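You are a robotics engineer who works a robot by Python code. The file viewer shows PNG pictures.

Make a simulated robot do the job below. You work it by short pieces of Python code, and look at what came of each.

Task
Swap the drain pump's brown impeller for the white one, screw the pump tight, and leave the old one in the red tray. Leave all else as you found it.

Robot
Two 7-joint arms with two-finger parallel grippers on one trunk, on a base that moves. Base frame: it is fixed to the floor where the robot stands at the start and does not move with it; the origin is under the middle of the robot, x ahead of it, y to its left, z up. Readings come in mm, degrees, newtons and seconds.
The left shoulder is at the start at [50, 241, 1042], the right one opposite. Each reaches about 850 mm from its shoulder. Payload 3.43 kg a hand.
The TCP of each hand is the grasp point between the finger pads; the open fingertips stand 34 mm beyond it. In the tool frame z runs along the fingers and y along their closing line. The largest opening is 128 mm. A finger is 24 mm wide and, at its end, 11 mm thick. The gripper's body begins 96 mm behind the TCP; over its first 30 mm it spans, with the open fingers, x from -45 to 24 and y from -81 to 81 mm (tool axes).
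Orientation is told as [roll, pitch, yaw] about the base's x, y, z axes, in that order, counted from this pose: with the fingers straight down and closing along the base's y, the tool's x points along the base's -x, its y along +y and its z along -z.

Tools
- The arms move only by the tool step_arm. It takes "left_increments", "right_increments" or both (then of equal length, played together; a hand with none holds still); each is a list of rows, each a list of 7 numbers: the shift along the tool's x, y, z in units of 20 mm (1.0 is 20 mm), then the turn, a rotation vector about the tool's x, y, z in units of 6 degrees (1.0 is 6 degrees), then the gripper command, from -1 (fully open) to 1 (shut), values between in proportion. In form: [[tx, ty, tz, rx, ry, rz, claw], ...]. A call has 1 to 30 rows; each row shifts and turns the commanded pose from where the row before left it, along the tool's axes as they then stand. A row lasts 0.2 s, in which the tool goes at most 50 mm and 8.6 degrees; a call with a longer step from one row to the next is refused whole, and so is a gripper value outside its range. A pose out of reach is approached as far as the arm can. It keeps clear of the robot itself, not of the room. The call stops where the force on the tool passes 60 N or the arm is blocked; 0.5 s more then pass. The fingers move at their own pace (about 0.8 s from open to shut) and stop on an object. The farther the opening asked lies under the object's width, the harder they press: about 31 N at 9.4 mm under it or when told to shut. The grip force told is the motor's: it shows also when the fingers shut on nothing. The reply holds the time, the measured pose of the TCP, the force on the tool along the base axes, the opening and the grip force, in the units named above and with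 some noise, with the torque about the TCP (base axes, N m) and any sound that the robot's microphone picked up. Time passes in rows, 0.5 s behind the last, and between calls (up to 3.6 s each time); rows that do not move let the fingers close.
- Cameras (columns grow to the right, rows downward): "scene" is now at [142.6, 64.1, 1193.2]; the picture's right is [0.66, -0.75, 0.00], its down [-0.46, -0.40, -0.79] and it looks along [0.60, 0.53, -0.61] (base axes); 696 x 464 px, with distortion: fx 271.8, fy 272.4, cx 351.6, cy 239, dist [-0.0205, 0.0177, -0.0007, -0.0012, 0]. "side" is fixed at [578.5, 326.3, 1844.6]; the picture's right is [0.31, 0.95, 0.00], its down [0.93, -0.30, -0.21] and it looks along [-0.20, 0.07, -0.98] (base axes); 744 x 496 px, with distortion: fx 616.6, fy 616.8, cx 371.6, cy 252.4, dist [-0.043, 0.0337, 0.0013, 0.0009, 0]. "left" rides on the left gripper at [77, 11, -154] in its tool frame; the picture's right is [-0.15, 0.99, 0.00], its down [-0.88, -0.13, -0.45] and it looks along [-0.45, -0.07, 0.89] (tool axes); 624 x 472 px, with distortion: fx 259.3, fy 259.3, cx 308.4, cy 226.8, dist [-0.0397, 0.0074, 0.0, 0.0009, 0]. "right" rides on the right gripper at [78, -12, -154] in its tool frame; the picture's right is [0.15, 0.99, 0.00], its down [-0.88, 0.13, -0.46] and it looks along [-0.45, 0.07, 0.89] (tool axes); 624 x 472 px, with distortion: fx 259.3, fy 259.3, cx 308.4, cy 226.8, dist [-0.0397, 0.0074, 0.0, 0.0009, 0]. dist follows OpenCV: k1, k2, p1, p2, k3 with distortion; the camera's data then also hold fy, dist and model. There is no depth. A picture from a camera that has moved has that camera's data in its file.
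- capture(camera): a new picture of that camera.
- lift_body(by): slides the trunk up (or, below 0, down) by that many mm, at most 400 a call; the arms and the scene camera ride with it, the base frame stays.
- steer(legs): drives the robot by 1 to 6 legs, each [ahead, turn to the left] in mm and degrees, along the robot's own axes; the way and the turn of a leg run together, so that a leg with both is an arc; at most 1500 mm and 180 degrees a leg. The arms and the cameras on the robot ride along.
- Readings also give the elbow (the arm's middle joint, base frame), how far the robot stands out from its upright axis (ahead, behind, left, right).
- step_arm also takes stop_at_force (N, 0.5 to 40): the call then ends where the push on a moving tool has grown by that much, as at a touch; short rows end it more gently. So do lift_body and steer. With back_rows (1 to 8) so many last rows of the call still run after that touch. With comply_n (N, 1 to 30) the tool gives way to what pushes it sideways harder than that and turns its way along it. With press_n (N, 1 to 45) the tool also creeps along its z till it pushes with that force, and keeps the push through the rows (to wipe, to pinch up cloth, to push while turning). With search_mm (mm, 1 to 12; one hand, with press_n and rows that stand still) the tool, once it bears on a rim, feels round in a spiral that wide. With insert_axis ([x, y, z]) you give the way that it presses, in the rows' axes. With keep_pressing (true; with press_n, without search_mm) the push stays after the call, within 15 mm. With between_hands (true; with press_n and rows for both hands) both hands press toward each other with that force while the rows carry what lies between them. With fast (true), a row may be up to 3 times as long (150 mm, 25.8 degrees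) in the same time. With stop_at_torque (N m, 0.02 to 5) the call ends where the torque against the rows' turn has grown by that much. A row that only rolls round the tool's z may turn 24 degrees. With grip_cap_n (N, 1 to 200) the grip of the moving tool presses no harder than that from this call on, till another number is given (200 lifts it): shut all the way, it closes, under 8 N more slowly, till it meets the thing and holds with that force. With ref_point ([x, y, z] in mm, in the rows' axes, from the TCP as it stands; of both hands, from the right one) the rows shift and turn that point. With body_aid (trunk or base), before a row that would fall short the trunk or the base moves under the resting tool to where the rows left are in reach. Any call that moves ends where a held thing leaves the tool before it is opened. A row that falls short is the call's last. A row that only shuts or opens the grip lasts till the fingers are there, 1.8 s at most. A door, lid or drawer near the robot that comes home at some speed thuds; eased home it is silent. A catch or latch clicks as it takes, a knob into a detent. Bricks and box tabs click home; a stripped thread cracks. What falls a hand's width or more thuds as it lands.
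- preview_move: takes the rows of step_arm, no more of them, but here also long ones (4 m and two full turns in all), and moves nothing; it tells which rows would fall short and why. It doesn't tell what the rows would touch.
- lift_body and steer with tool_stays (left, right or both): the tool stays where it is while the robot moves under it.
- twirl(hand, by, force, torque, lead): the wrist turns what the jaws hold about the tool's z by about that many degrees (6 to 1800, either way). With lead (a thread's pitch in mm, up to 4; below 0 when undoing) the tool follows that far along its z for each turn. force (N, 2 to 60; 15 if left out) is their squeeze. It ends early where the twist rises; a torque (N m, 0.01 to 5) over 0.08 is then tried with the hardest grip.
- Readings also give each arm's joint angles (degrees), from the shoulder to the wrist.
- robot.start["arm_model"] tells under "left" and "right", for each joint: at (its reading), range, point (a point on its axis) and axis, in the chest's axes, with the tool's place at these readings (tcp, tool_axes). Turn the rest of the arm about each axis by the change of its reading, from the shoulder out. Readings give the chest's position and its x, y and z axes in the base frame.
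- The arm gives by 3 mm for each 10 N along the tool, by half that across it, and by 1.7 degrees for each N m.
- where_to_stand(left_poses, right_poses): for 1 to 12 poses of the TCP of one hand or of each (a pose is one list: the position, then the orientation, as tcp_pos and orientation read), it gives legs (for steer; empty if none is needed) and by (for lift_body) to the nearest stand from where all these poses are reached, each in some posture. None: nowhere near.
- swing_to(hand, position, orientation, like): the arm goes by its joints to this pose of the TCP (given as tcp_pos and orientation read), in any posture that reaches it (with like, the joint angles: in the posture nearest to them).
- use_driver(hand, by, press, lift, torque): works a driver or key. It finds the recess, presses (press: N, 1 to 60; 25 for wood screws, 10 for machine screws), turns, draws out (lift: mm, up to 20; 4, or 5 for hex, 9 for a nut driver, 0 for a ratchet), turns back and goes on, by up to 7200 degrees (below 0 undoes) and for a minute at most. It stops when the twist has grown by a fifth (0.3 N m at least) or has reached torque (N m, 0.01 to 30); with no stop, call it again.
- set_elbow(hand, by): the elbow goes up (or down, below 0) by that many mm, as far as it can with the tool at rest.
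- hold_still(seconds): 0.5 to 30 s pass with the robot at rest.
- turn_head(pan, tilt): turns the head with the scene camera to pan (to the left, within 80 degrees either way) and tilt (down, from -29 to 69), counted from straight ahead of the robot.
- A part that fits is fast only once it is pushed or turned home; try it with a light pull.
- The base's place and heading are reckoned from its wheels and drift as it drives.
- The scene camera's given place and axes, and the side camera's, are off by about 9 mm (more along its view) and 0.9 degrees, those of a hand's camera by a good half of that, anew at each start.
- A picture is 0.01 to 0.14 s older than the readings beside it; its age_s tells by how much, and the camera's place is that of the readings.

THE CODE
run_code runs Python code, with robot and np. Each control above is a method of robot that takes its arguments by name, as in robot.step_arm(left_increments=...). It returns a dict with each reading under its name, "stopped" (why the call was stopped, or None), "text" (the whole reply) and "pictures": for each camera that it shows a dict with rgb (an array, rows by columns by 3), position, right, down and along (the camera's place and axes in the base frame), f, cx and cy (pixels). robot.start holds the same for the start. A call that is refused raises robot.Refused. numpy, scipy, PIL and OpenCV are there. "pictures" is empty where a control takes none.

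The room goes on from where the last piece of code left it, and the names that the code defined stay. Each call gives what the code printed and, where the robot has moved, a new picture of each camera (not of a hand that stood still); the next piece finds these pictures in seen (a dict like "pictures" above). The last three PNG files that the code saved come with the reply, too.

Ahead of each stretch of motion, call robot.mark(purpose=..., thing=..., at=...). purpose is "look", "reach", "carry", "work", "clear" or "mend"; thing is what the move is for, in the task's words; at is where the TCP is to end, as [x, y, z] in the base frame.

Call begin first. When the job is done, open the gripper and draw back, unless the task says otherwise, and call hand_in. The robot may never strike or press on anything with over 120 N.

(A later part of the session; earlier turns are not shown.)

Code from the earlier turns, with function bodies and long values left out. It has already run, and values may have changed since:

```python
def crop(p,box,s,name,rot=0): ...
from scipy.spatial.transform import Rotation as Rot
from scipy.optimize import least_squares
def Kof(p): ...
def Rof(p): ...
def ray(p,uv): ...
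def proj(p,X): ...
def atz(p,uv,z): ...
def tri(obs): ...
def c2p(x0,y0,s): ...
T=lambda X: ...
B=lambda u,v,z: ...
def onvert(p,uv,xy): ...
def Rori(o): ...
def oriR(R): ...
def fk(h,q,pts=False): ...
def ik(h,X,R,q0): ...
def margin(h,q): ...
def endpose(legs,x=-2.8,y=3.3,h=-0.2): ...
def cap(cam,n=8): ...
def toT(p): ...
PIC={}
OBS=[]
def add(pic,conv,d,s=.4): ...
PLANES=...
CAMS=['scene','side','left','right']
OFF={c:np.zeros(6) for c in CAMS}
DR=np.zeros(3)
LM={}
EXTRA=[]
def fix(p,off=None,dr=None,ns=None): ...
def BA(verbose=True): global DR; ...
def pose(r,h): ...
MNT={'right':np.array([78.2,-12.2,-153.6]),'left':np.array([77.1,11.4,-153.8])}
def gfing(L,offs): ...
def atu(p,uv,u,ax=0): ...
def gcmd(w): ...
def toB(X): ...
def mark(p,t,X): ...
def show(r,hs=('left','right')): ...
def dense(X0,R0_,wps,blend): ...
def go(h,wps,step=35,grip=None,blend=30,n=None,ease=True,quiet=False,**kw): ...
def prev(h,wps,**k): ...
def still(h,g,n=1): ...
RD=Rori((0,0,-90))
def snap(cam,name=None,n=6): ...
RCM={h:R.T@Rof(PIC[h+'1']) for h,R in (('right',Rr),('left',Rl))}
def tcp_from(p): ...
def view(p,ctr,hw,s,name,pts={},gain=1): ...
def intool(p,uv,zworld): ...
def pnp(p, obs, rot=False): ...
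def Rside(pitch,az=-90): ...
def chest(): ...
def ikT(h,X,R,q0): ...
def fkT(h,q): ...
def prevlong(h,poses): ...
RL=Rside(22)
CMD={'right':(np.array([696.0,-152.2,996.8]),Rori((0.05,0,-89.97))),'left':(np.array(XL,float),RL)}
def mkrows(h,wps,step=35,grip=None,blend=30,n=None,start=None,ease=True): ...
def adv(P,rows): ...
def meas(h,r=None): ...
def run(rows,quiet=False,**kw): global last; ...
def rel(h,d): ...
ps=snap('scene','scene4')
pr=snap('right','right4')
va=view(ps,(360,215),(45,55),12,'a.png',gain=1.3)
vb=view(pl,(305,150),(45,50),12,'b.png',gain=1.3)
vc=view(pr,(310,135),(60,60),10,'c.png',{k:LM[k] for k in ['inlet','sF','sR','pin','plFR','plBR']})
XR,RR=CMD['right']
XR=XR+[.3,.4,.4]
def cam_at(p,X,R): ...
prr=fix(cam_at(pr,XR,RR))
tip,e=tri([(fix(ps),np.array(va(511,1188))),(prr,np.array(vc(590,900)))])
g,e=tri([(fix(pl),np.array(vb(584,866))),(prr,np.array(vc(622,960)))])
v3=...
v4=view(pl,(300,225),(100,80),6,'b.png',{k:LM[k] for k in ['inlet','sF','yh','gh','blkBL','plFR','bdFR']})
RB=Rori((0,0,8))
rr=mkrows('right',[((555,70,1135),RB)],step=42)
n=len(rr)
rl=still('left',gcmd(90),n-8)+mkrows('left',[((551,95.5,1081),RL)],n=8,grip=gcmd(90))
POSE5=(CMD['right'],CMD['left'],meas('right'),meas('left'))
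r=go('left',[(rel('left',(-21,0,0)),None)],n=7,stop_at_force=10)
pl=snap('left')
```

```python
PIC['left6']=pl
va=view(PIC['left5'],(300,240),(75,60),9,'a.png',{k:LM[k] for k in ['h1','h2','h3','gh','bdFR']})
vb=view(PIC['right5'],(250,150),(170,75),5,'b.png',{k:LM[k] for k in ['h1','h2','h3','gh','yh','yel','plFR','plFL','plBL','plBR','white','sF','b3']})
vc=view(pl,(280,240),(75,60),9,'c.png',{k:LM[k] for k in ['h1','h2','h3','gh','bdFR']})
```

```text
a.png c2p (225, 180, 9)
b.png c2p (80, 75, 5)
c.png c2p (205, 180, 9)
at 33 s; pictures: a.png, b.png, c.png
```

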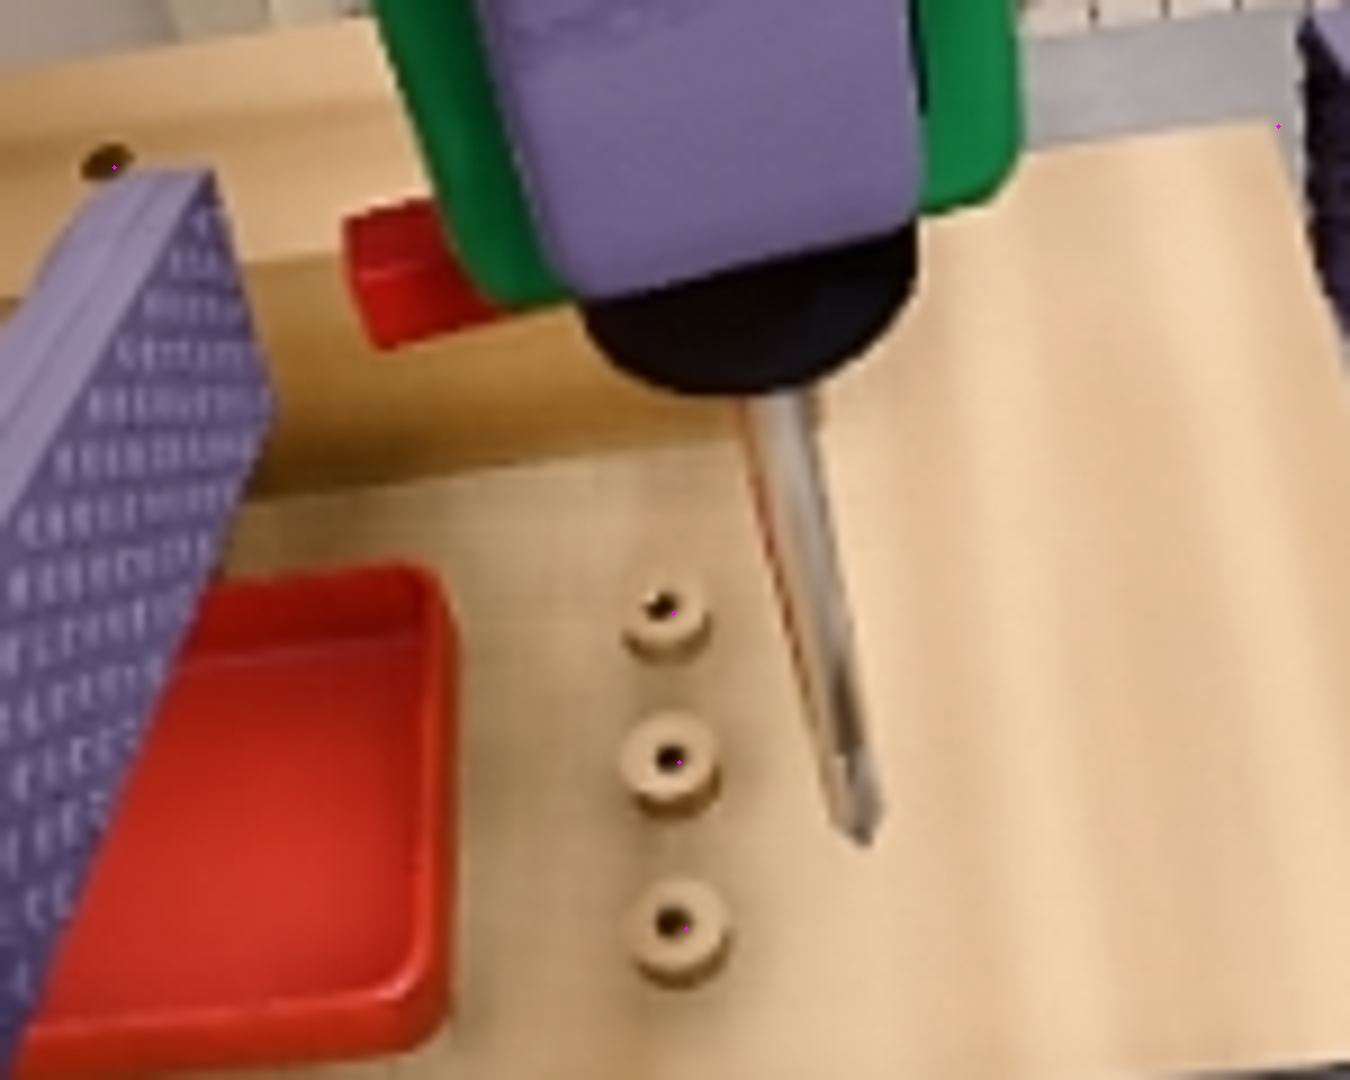

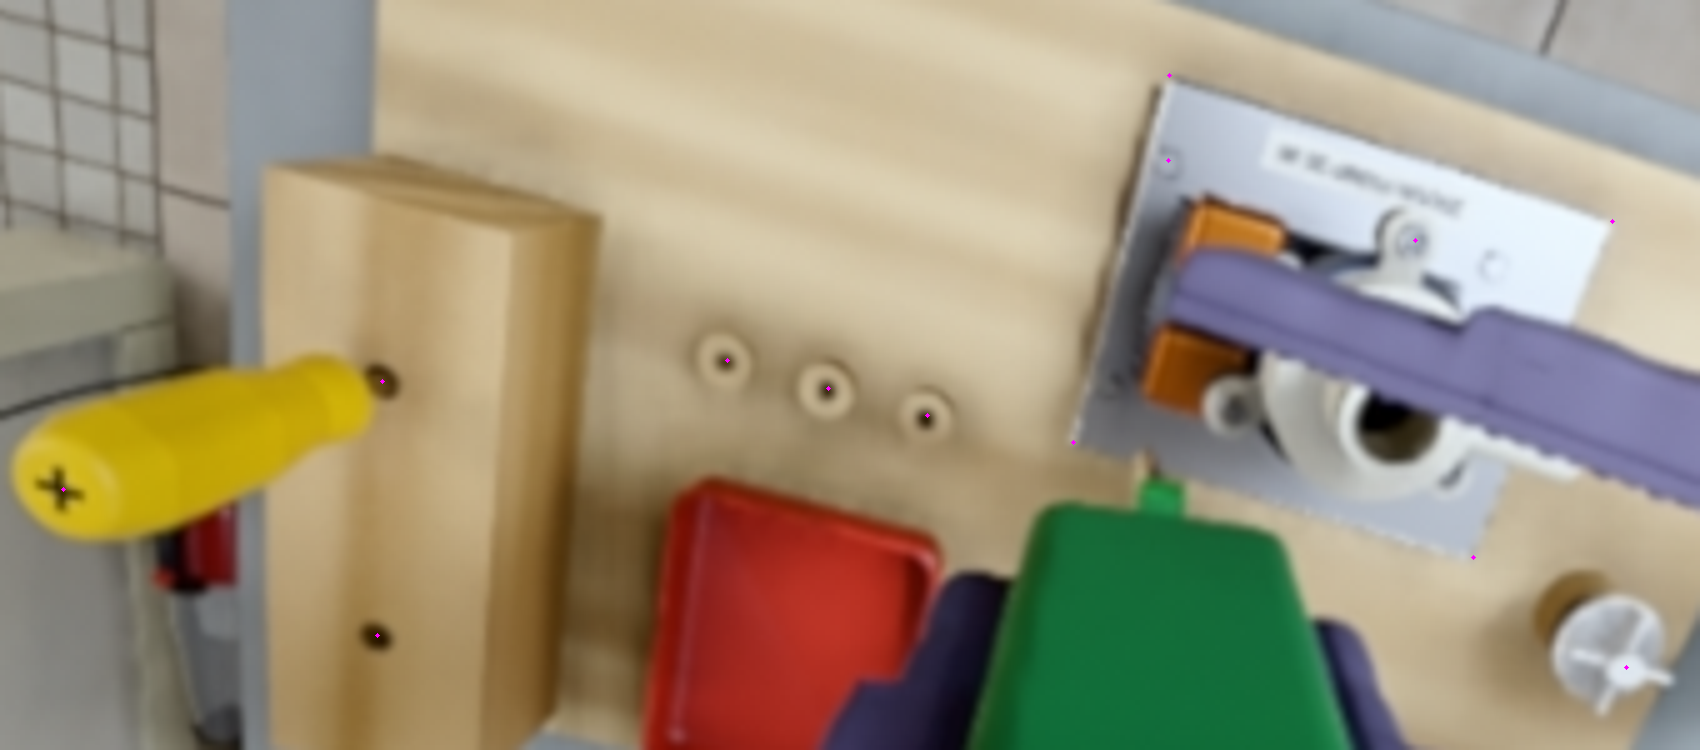

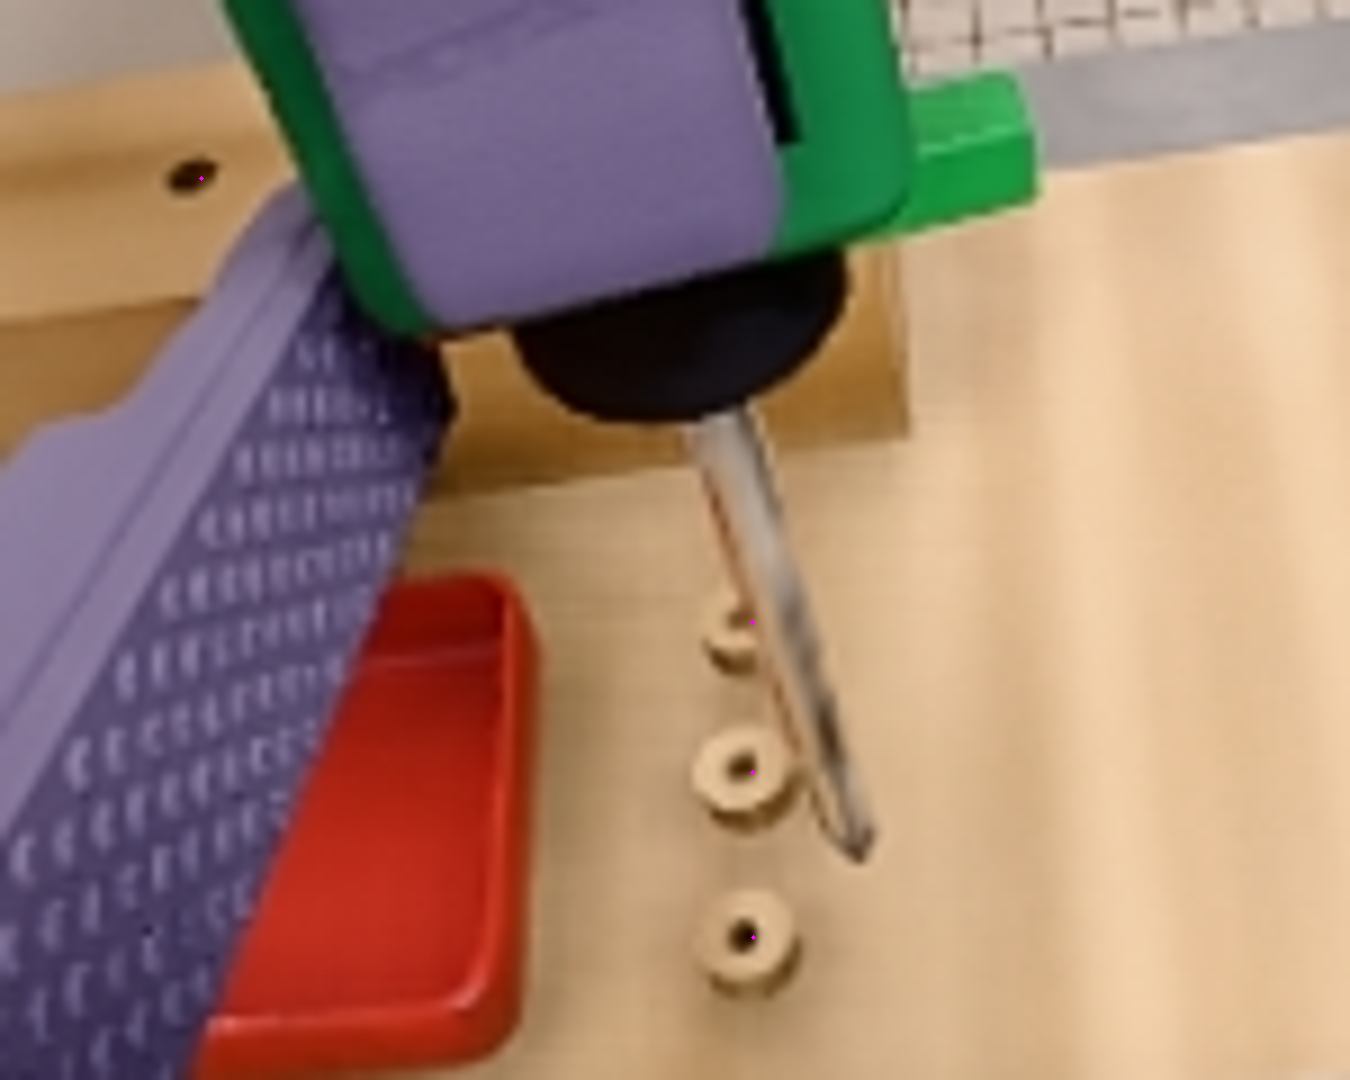

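```python
add('left5',va,{'gh':(107,161),'h3':(663,606),'h2':(670,757),'h1':(675,923),'bdFR':(1272,119),'tip5':(865,846)})
add('left6',vc,{'gh':(192,175),'h2':(742,765),'h1':(744,935),'tip5':(861,860)})
add('right5',vb,{'gh':(376,636),'yh':(382,381),'yel':(60,489),'h3':(724,362),'h2':(826,390),'h1':(926,418),'plFR':(1167,77),'plFL':(1610,222),'plBR':(1072,444),'white':(1626,671),'sF':(1412,241),'sR':(1237,408),'b1':(1493,266),'tip5':(1149,452)})
import inspect
def BA(verbose=True,hs=.6):
    global DR
    names=sorted({o[1] for o in OBS}); pics=sorted({o[0] for o in OBS})
    names=[n for n in names if sum(o[1]==n for o in OBS)>=2]
    for n in names:
        if n not in LM: LM[n]=tri([(fix(PIC[o[0]]),o[2]) for o in OBS if o[1]==n])[0]
    ix={n:i for i,n in enumerate(names)}
    by={k:[o for o in OBS if o[0]==k and o[1] in ix] for k in pics}
    x0=np.r_[np.concatenate([OFF[c] for c in CAMS]),DR,np.concatenate([PIC[k].get('ns',np.zeros(6)) for k in pics]),np.concatenate([LM[n] for n in names])]
    sg=np.array([6,6,12,.6,.6,.6]*2+[3.5,3.5,5,.35,.35,.35]*2+[4,4,.6]+sum([([hs]*3+[.08]*3 if PIC[k]['cam'] in('left','right') else [.2]*3+[.03]*3) for k in pics],[]))
    def f(x,rep=False):
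        L=x[len(sg):].reshape(-1,3); res=[x[:len(sg)]/sg]
        offs={c:x[6*i:6*i+6] for i,c in enumerate(CAMS)}
        for j,k in enumerate(pics):
            if not by[k]: continue
            p=fix(PIC[k],offs[PIC[k]['cam']],x[24:27],x[27+6*j:33+6*j])
            e=np.atleast_2d(proj(p,L[[ix[o[1]] for o in by[k]]]))-np.array([o[2] for o in by[k]])
            if rep:
                PIC[k]['ns']=x[27+6*j:33+6*j]
                if verbose: print(k,'rms',np.sqrt((e**2).mean()).round(2),Rof(p)@PIC[k]['ns'][:3],Rof(p)@PIC[k]['ns'][3:],[(o[1],ee.round(1)) for o,ee in zip(by[k],e) if np.abs(ee).max()>1])
            res.append((e/np.array([[o[3]] for o in by[k]])).ravel())
        for pl in PLANES:
            z=np.array([L[ix[n],2] for n in pl if n in ix]); res.append((z-z.mean())/.2)
        for g in EXTRA: res.append(np.ravel(g({n:L[i] for n,i in ix.items()},offs)))
        return np.concatenate(res)
    s=least_squares(f,x0,loss='soft_l1',f_scale=2.); x=s.x; f(x,True)
    for i,c in enumerate(CAMS):
        OFF[c]=x[6*i:6*i+6]; print(c,OFF[c])
    DR=x[24:27]
    for n,i in ix.items():
        LM[n]=x[len(sg)+3*i:len(sg)+3*i+3]
    if verbose: print({n:LM[n].round(1).tolist() for n in names})
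BA()
print(np.array(gfing(LM,OFF))*.6)
X,R=POSE5[0]; print('tip in cmd frame 5',R.T@(LM['tip5']-X))
X,R=POSE5[2]; print('tip in meas frame 5',R.T@(LM['tip5']-X))
fx=lambda k:fix(PIC[k],ns=PIC[k].get('ns'))
tip,e=tri([(fx('scene1'),np.array(c2p(315,160,12)(511,1186))),(fx('right4'),np.array(c2p(250,75,10)(590,902)))]); print('tip4',tip,e,RD.T@(tip-np.array([555,70,1135.])))
```

```text
left0 rms 0.26 [-0.03  0.14 -0.32] [0.05 0.02 0.  ] []
left1 rms 0.22 [ 0.02 -0.21  0.14] [-0.06  0.    0.  ] []
left3 rms 0.12 [ 0.14 -0.13 -0.09] [ 0.01 -0.01 -0.01] []
left4 rms 0.21 [-0.51 -0.05 -0.07] [ 0.01  0.02 -0.03] []
left5 rms 0.09 [-0.12  0.11 -0.11] [0.04 0.02 0.  ] []
left6 rms 0.18 [-0.33  0.17 -0.1 ] [ 0.01  0.01 -0.01] []
right0 rms 0.32 [ 0.07 -0.27  0.  ] [-0.02 -0.   -0.03] []
right1 rms 0.24 [0.64 0.08 0.8 ] [-0.01 -0.07  0.01] []
right2 rms 0.12 [-0.18  0.63  0.01] [ 0.06 -0.01 -0.04] []
right4 rms 0.2 [ 0.21  0.07 -0.01] [-0.02 -0.02 -0.  ] []
right5 rms 0.2 [0.38 0.11 0.11] [-0.   -0.    0.02] []
scene0 rms 0.23 [-0.01  0.02 -0.05] [0.01 0.01 0.  ] []
scene1 rms 0.2 [-0.01 -0.08  0.02] [-0.01 -0.   -0.01] []
side0 rms 0.22 [-0. -0.  0.] [-0. -0. -0.] []
scene [ 2.81  0.26 18.32 -0.49  0.01  0.44]
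side [-1.09 -0.6  -3.79 -0.3  -0.    0.06]
left [-0.76  1.76  5.79 -0.11 -0.12 -0.07]
right [ 1.01 -0.55 -0.83 -0.05 -0.21  0.25]
{'b1': [493.2, 169.4, 844.3], 'b3': [493.0, 59.2, 844.2], 'bdFR': [450.3, -191.6, 829.1], 'blkBL': [750.0, -117.2, 898.6], 'blkFL': [559.5, -116.4, 898.6], 'blkFR': [559.8, -185.8, 898.7], 'cup': [709.0, 252.2, 850.4], 'gh': [697.7, -151.8, 898.7], 'gtop': [697.1, -153.1, 1055.4], 'h1': [594.1, 2.2, 837.5], 'h2': [594.2, -32.8, 837.5], 'h3': [594.4, -67.8, 837.5], 'inlet': [528.9, 127.4, 967.7], 'peg': [704.5, 152.0, 840.8], 'pin': [511.2, 96.0, 912.5], 'plBL': [588.0, 202.0, 840.6], 'plBR': [588.6, 53.3, 840.6], 'plFL': [470.1, 201.6, 840.6], 'plFR': [470.0, 52.5, 840.6], 'sB': [547.8, 160.1, 914.0], 'sF': [491.0, 127.4, 914.0], 'sR': [547.8, 94.6, 914.0], 'tip5': [552.9, 70.7, 972.8], 'white': [598.8, 252.0, 885.3], 'yel': [610.8, -153.6, 1025.2], 'yh': [612.6, -151.7, 898.7]}
[[ 1.16  0.38]
 [-0.17 -0.11]
 [-0.45 -0.54]
 [-0.15 -0.35]
 [-0.01  0.16]
 [-0.07 -0.29]
 [-0.42 -0.25]
 [ 0.    0.03]
 [-0.28  0.1 ]
 [-0.21 -0.05]
 [ 0.02 -0.46]
 [-0.12  0.38]]
tip in cmd frame 5 [  1.98   1.03 162.15]
tip in meas frame 5 [  2.6    0.05 162.27]
tip4 [555.01  72.49 972.63] [array([ 0.1, -0. ]), array([-0. , -0.1])] [  2.49   0.01 162.37]
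at 33 s; pictures: none, as the robot has not moved
```

```python
pr=PIC['right4']
g=pr['rgb'][270:300,294:324].astype(float).min(2); w=np.clip(g-(g.max()+np.median(g))/2,0,None); yy,xx=np.mgrid[270:300,294:324]; uvx=((w*xx).sum()/w.sum(),(w*yy).sum()/w.sum())
X,R=tcp_from(pr); o,d=ray(fix(pr),uvx); o=R.T@(o-X); d=R.T@d; TOP=o+d*(-58.5-o[2])/d[2]; print('top in tool',TOP,uvx)
TIP=np.array([2.2,0.1,162.5]); BIAS={'right':np.array([.5,.6,.3]),'left':np.array([.8,1.2,-.5])}
ax=TIP-TOP; ax/=np.linalg.norm(ax); print('lean',np.degrees(ax[:2]))
Rlean=Rot.align_vectors([[0,0,1.]],[ax])[0].as_matrix()
RW=RB@Rlean; print(RW@ax)
def tcpfor(tip,R=None):
    R=RW if R is None else R
    return np.array(tip,float)-R@TIP-BIAS['right']
def tipnow(): return CMD['right'][0]+BIAS['right']+CMD['right'][1]@TIP
XO=np.array([625,242,957.]); RO=Rside(22,-108)
mark('clear',"the screwdriver's direction bar",XO)
rl=mkrows('left',[(rel('left',(10,4,0)),RL),((548,165,1081),RL),((600,235,1020),Rside(22,-100)),(XO,RO)],step=30,grip=-1.,blend=25)
hov=tcpfor(LM['sR']+[0,0,7])
rr=mkrows('right',[(hov+[0,0,28],RW),(hov,RW)],n=7,blend=14)
rr=still('right',1.,len(rl)-5)+rr; rl=rl+still('left',-1.,2)
print(robot.preview_move(left_increments=rl,right_increments=rr)['text'])
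mark('reach','first pump screw',hov)
run({'left':rl,'right':rr})
def look(c,hw=30,s=14,extra={}):
    global ps,pl,va,vb
    ps=snap('scene'); pl=snap('left'); pts=dict({'t':tipnow(),'c':c},**extra)
    va=view(ps,c,hw,s,'a.png',pts); vb=view(pl,c,hw,s,'b.png',pts)
look(LM['sR'],extra={k:LM[k] for k in['sB','pin','sF','inlet']})
```

```text
top in tool [  0.94  -0.15 -58.5 ] (np.float64(309.0011383039271), np.float64(283.3052077404667))
lean [0.33 0.07]
[ 0.  0. -1.]
every row is in reach
left cmd [625. 242. 957.] meas-cmd [0.9 0.7 0.3] [ 0.04  0.11 -0.12]
right cmd [ 548.6   94.3 1083.2] meas-cmd [ 0.7  1.1 -1.3] [0.08 0.11 0.15]
t 35.6 stopped: None
left [625.1 242.5 957.4] [ 0.4 68.  72. ] F [0.  0.5 0.2] M [ 0.01 -0.02  0.  ] w 127.9 0.1 q [ 56.  43. -54.  66. -48.  94. -92.]
right [ 550.   95. 1082.] [ 0.  -0.3  8.2] F [-0.2  1.  -4. ] M [-0.02 -0.   -0.03] w 42.0 30.8 q [ 108.    8.  -86.   91.  -72.   96. -102.]
   left joints allow a turn about the tool's z of : [80.0, -300.0]
   right joints allow a turn about the tool's z of : [320.0, -70.0]
   stops so far : 1
a.png c2p (312, 252, 14)
b.png c2p (301, 110, 14)
at 36 s; pictures: scene, right, left, side, a.png, b.png
```

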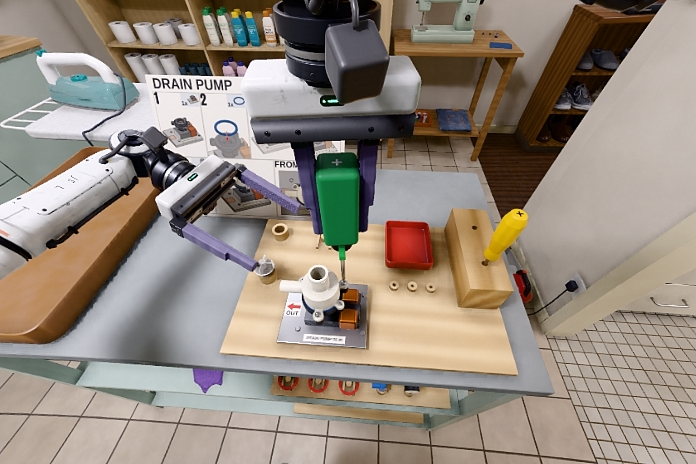

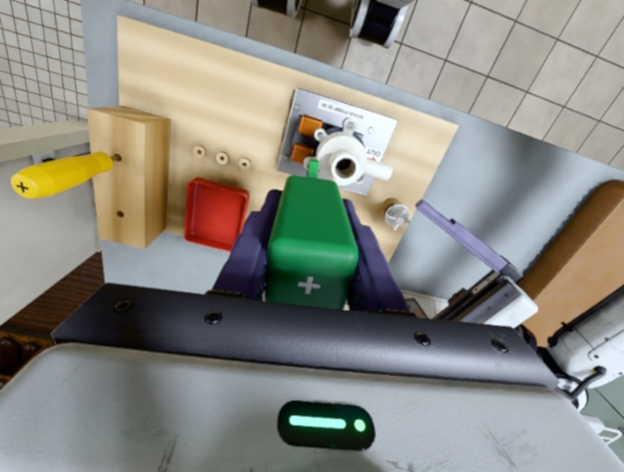

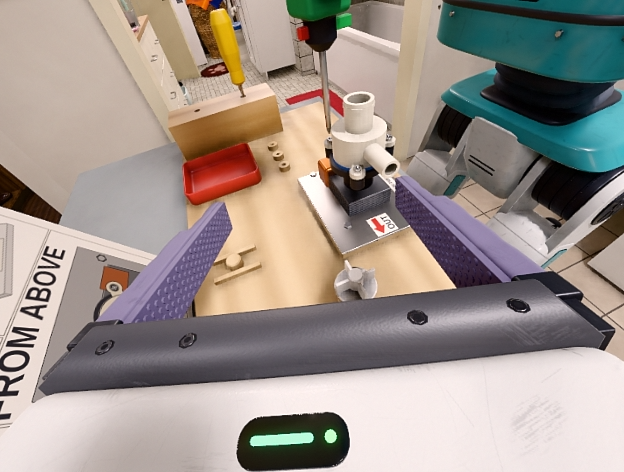

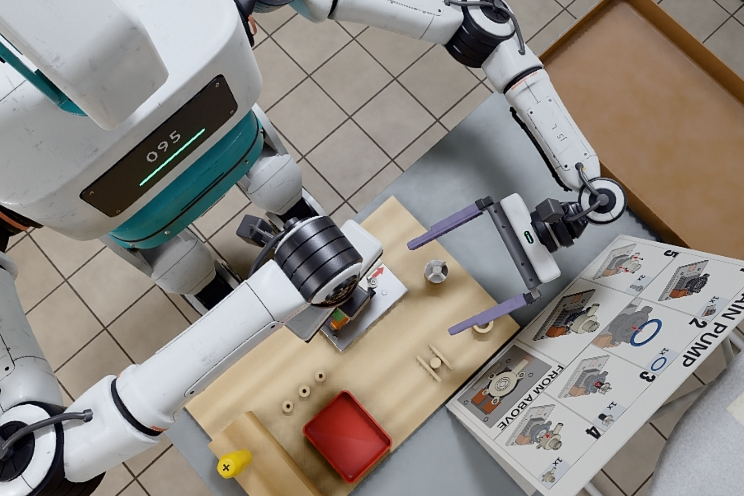

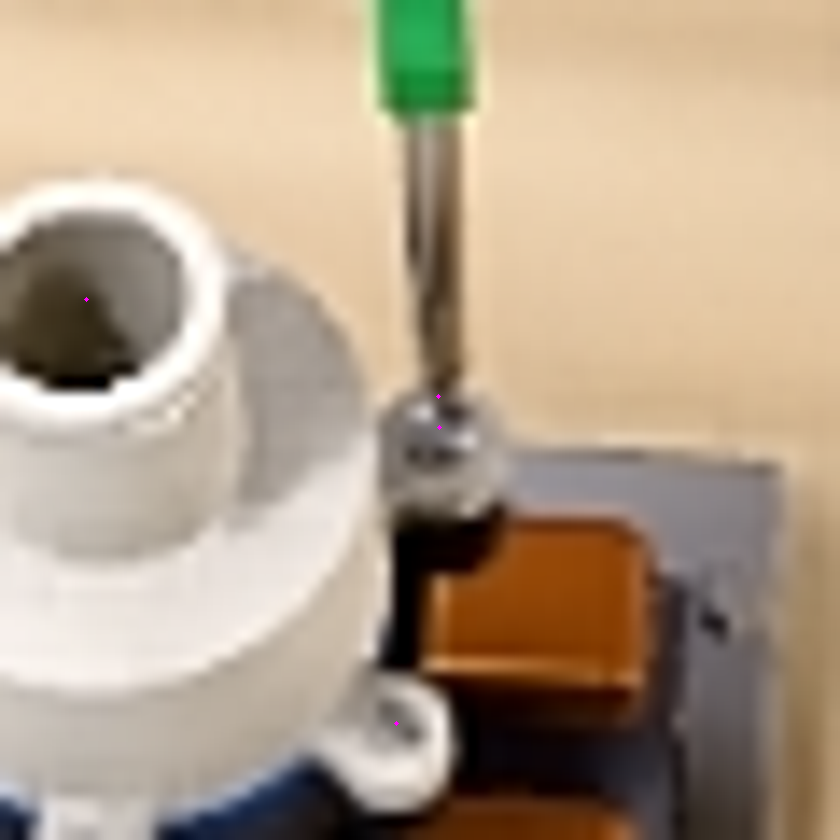

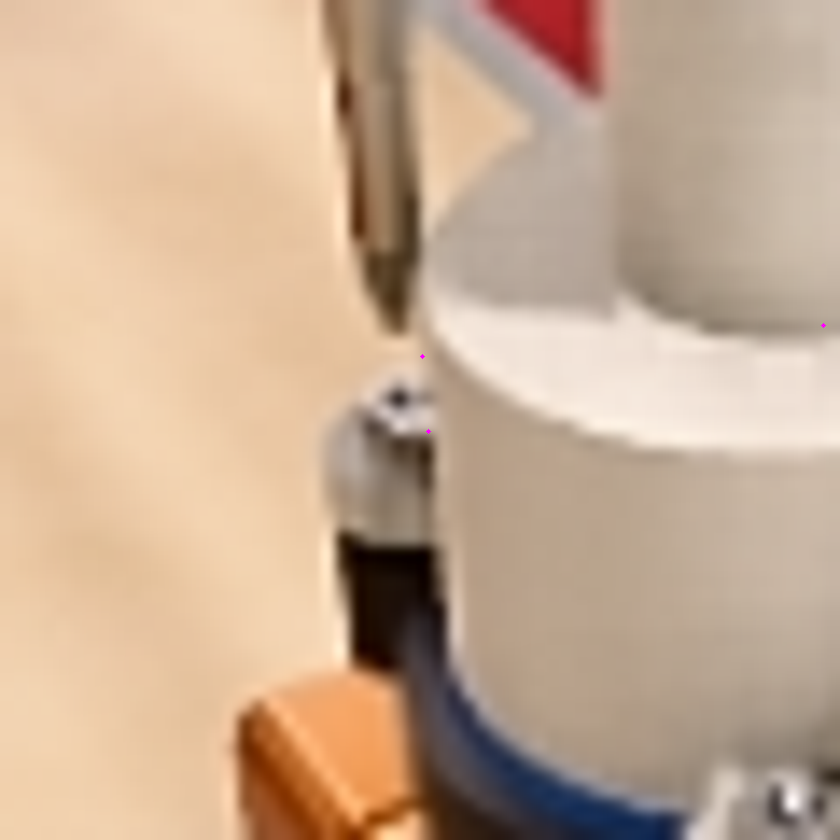

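```python
PIC['left7']=pl; PIC['right7']=snap('right')
mark('work','first pump screw',tcpfor(LM['sR']+[0,0,12]))
r=robot.use_driver(hand='right',by=-5400,press=15,lift=4); last=r; show(r,['right'])
CMD['right']=meas('right'); CMD['right']=(CMD['right'][0]-BIAS['right'],CMD['right'][1]); print(tipnow())
look(LM['sR'])
vc=view(PIC['left7'],(300,190),(120,120),6,'c.png',{k:LM[k] for k in ['h1','h2','h3','gh','yh','plBL','plBR','white','sF','sB','sR','inlet','peg','blkFL']})
```

```text
t 115.5 stopped: it comes no further out
right [ 546.4   97.3 1079.1] [-0.2 -0.9  8. ] F [-0.4 -0.6 -3.3] M [-0.01  0.02  0.01] w 42.0 30.4 q [ 107.    8.  -85.   92.  -74.   97. -101.]
   stops so far : 1
   turned : 0.0
[547.12  96.23 916.82]
a.png c2p (312, 251, 14)
b.png c2p (301, 110, 14)
c.png c2p (180, 70, 6)
at 116 s; pictures: scene, right, side, a.png, b.png, c.png
```

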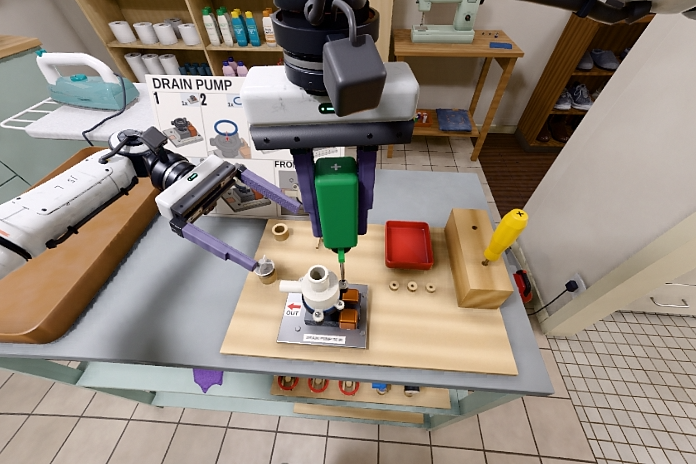

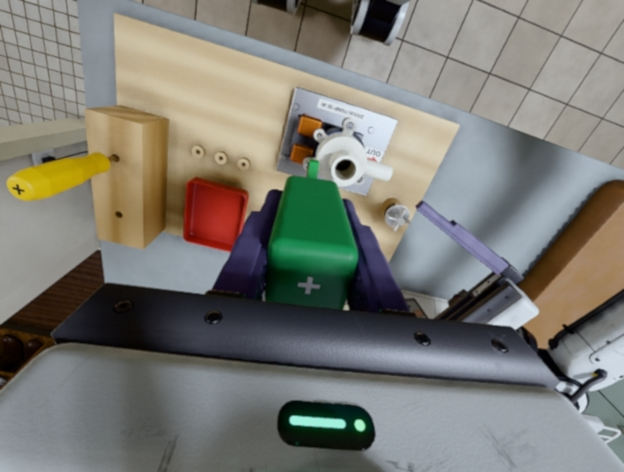

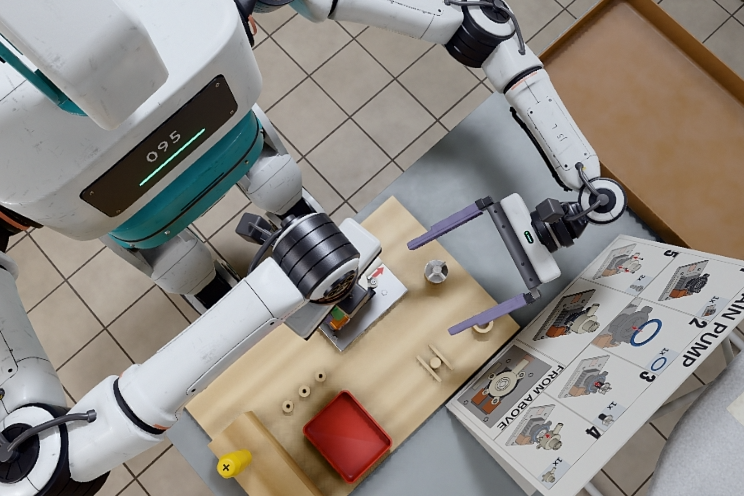

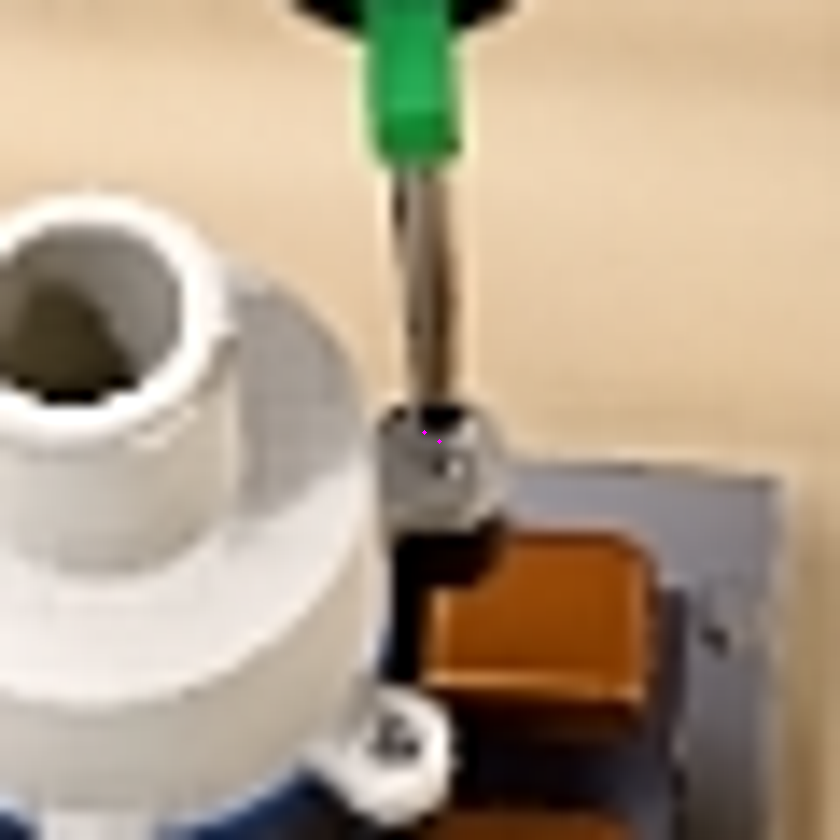

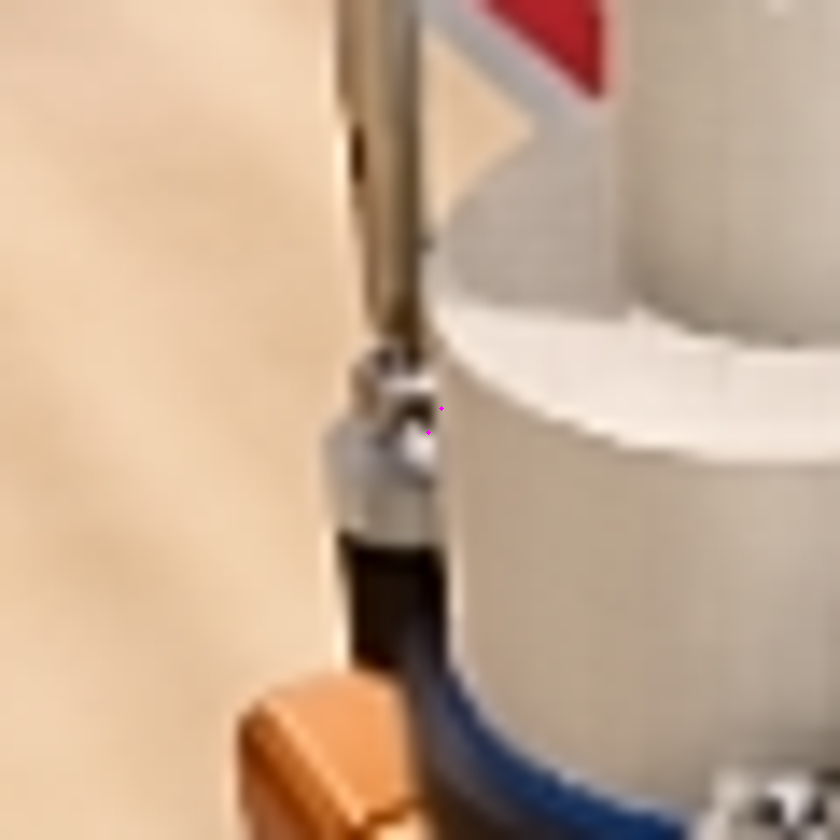

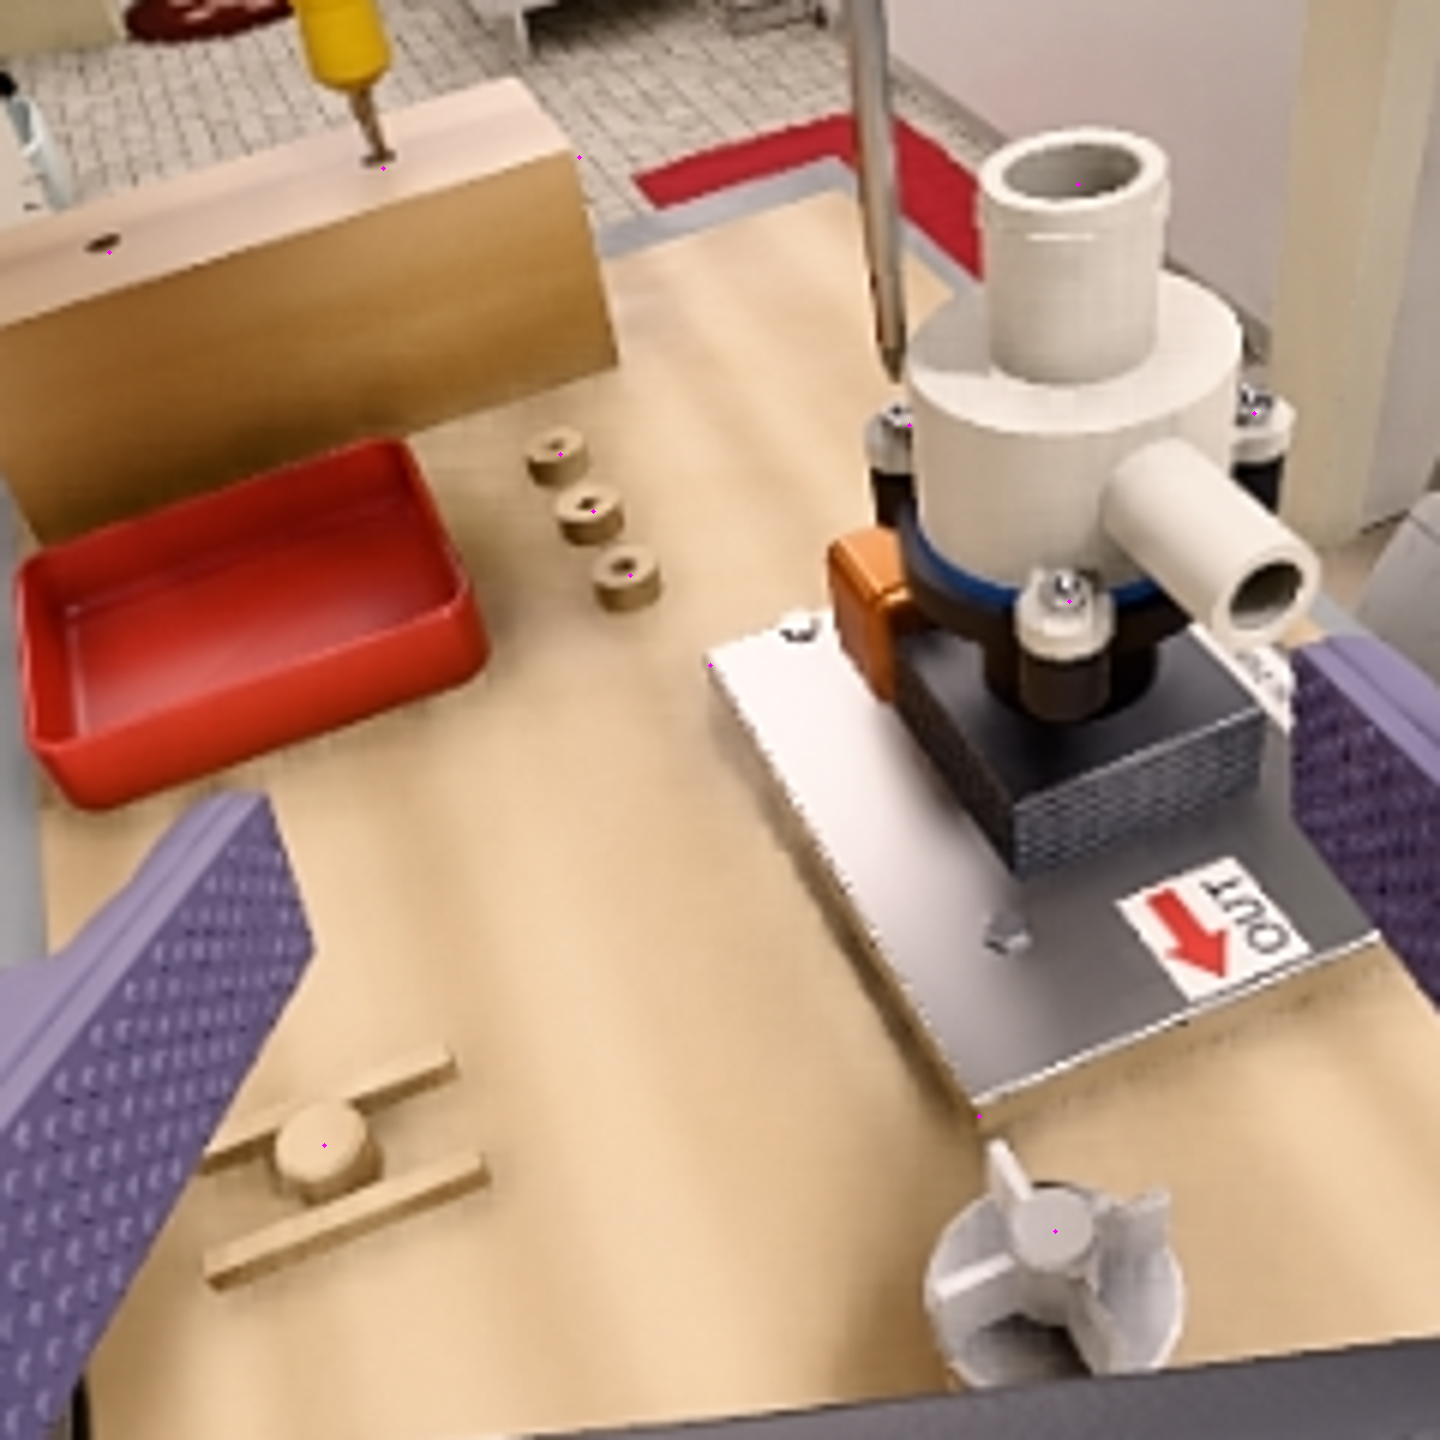

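```python
print(last['text'][:200]); print(last['text'][-300:])
add('left7',vc,{'gh':(104,243),'yh':(379,159),'blkFL':(572,147),'h3':(556,445),'h2':(588,504),'h1':(625,567),'plBR':(704,657),'plBL':(975,1107),'inlet':(1073,171),'white':(1053,1229),'peg':(322,1143),'blkFR':(516,77)})
add('left7',vc,{'sB':(1066,584),'sR':(897,411),'sF':(1250,398)},.7)
mark('carry','first pump screw',rel('right',(0,0,24)))
go('right',[(rel('right',(0,0,24)),None)],n=8)
look(LM['sR']+[0,0,10])
```

```text
clock: 115.5
left_tcp_pos: [467.3, 480.8, 957.6]
left_orientation: [0.4, 68.0, 96.7]
left_force: [-0.2, -0.2, -0.1]
left_ft_torque: [0.01, -0.02, 0.0]
left_grip_width: 127.9
left_finger_force: 0.0
lef
0]
robot x, y, heading: [119.1, 116.7, 26.2]
stands out: [592.0, 280.0, 512.0, 318.0]
chest position: [119.7, 114.8, 1181.9]
chest axes: [[0.8978, 0.4404, -0.0002], [-0.4404, 0.8978, 0.0], [0.0002, 0.0001, 1.0]]
head pan, tilt: [2.9, 50.1]
stops so far: 1
turned: 0.0
stopped: it comes no further out
right cmd [ 546.3   95.9 1103. ] meas-cmd [ 1.  -0.8  0.4] [-0.02  0.01 -0.01]
t 117.4 stopped: None
right [ 547.4   95.1 1102.7] [-0.2 -0.9  8. ] F [-0.2  0.6 -3.1] M [-0.03 -0.01  0.02] w 42.0 30.4 q [ 109.    8.  -83.   90.  -72.   99. -102.]
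   right joints allow a turn about the tool's z of : [320.0, -70.0]
   stops so far : 1
a.png c2p (312, 248, 14)
b.png c2p (300, 102, 14)
at 117 s; pictures: scene, right, side, a.png, b.png
```

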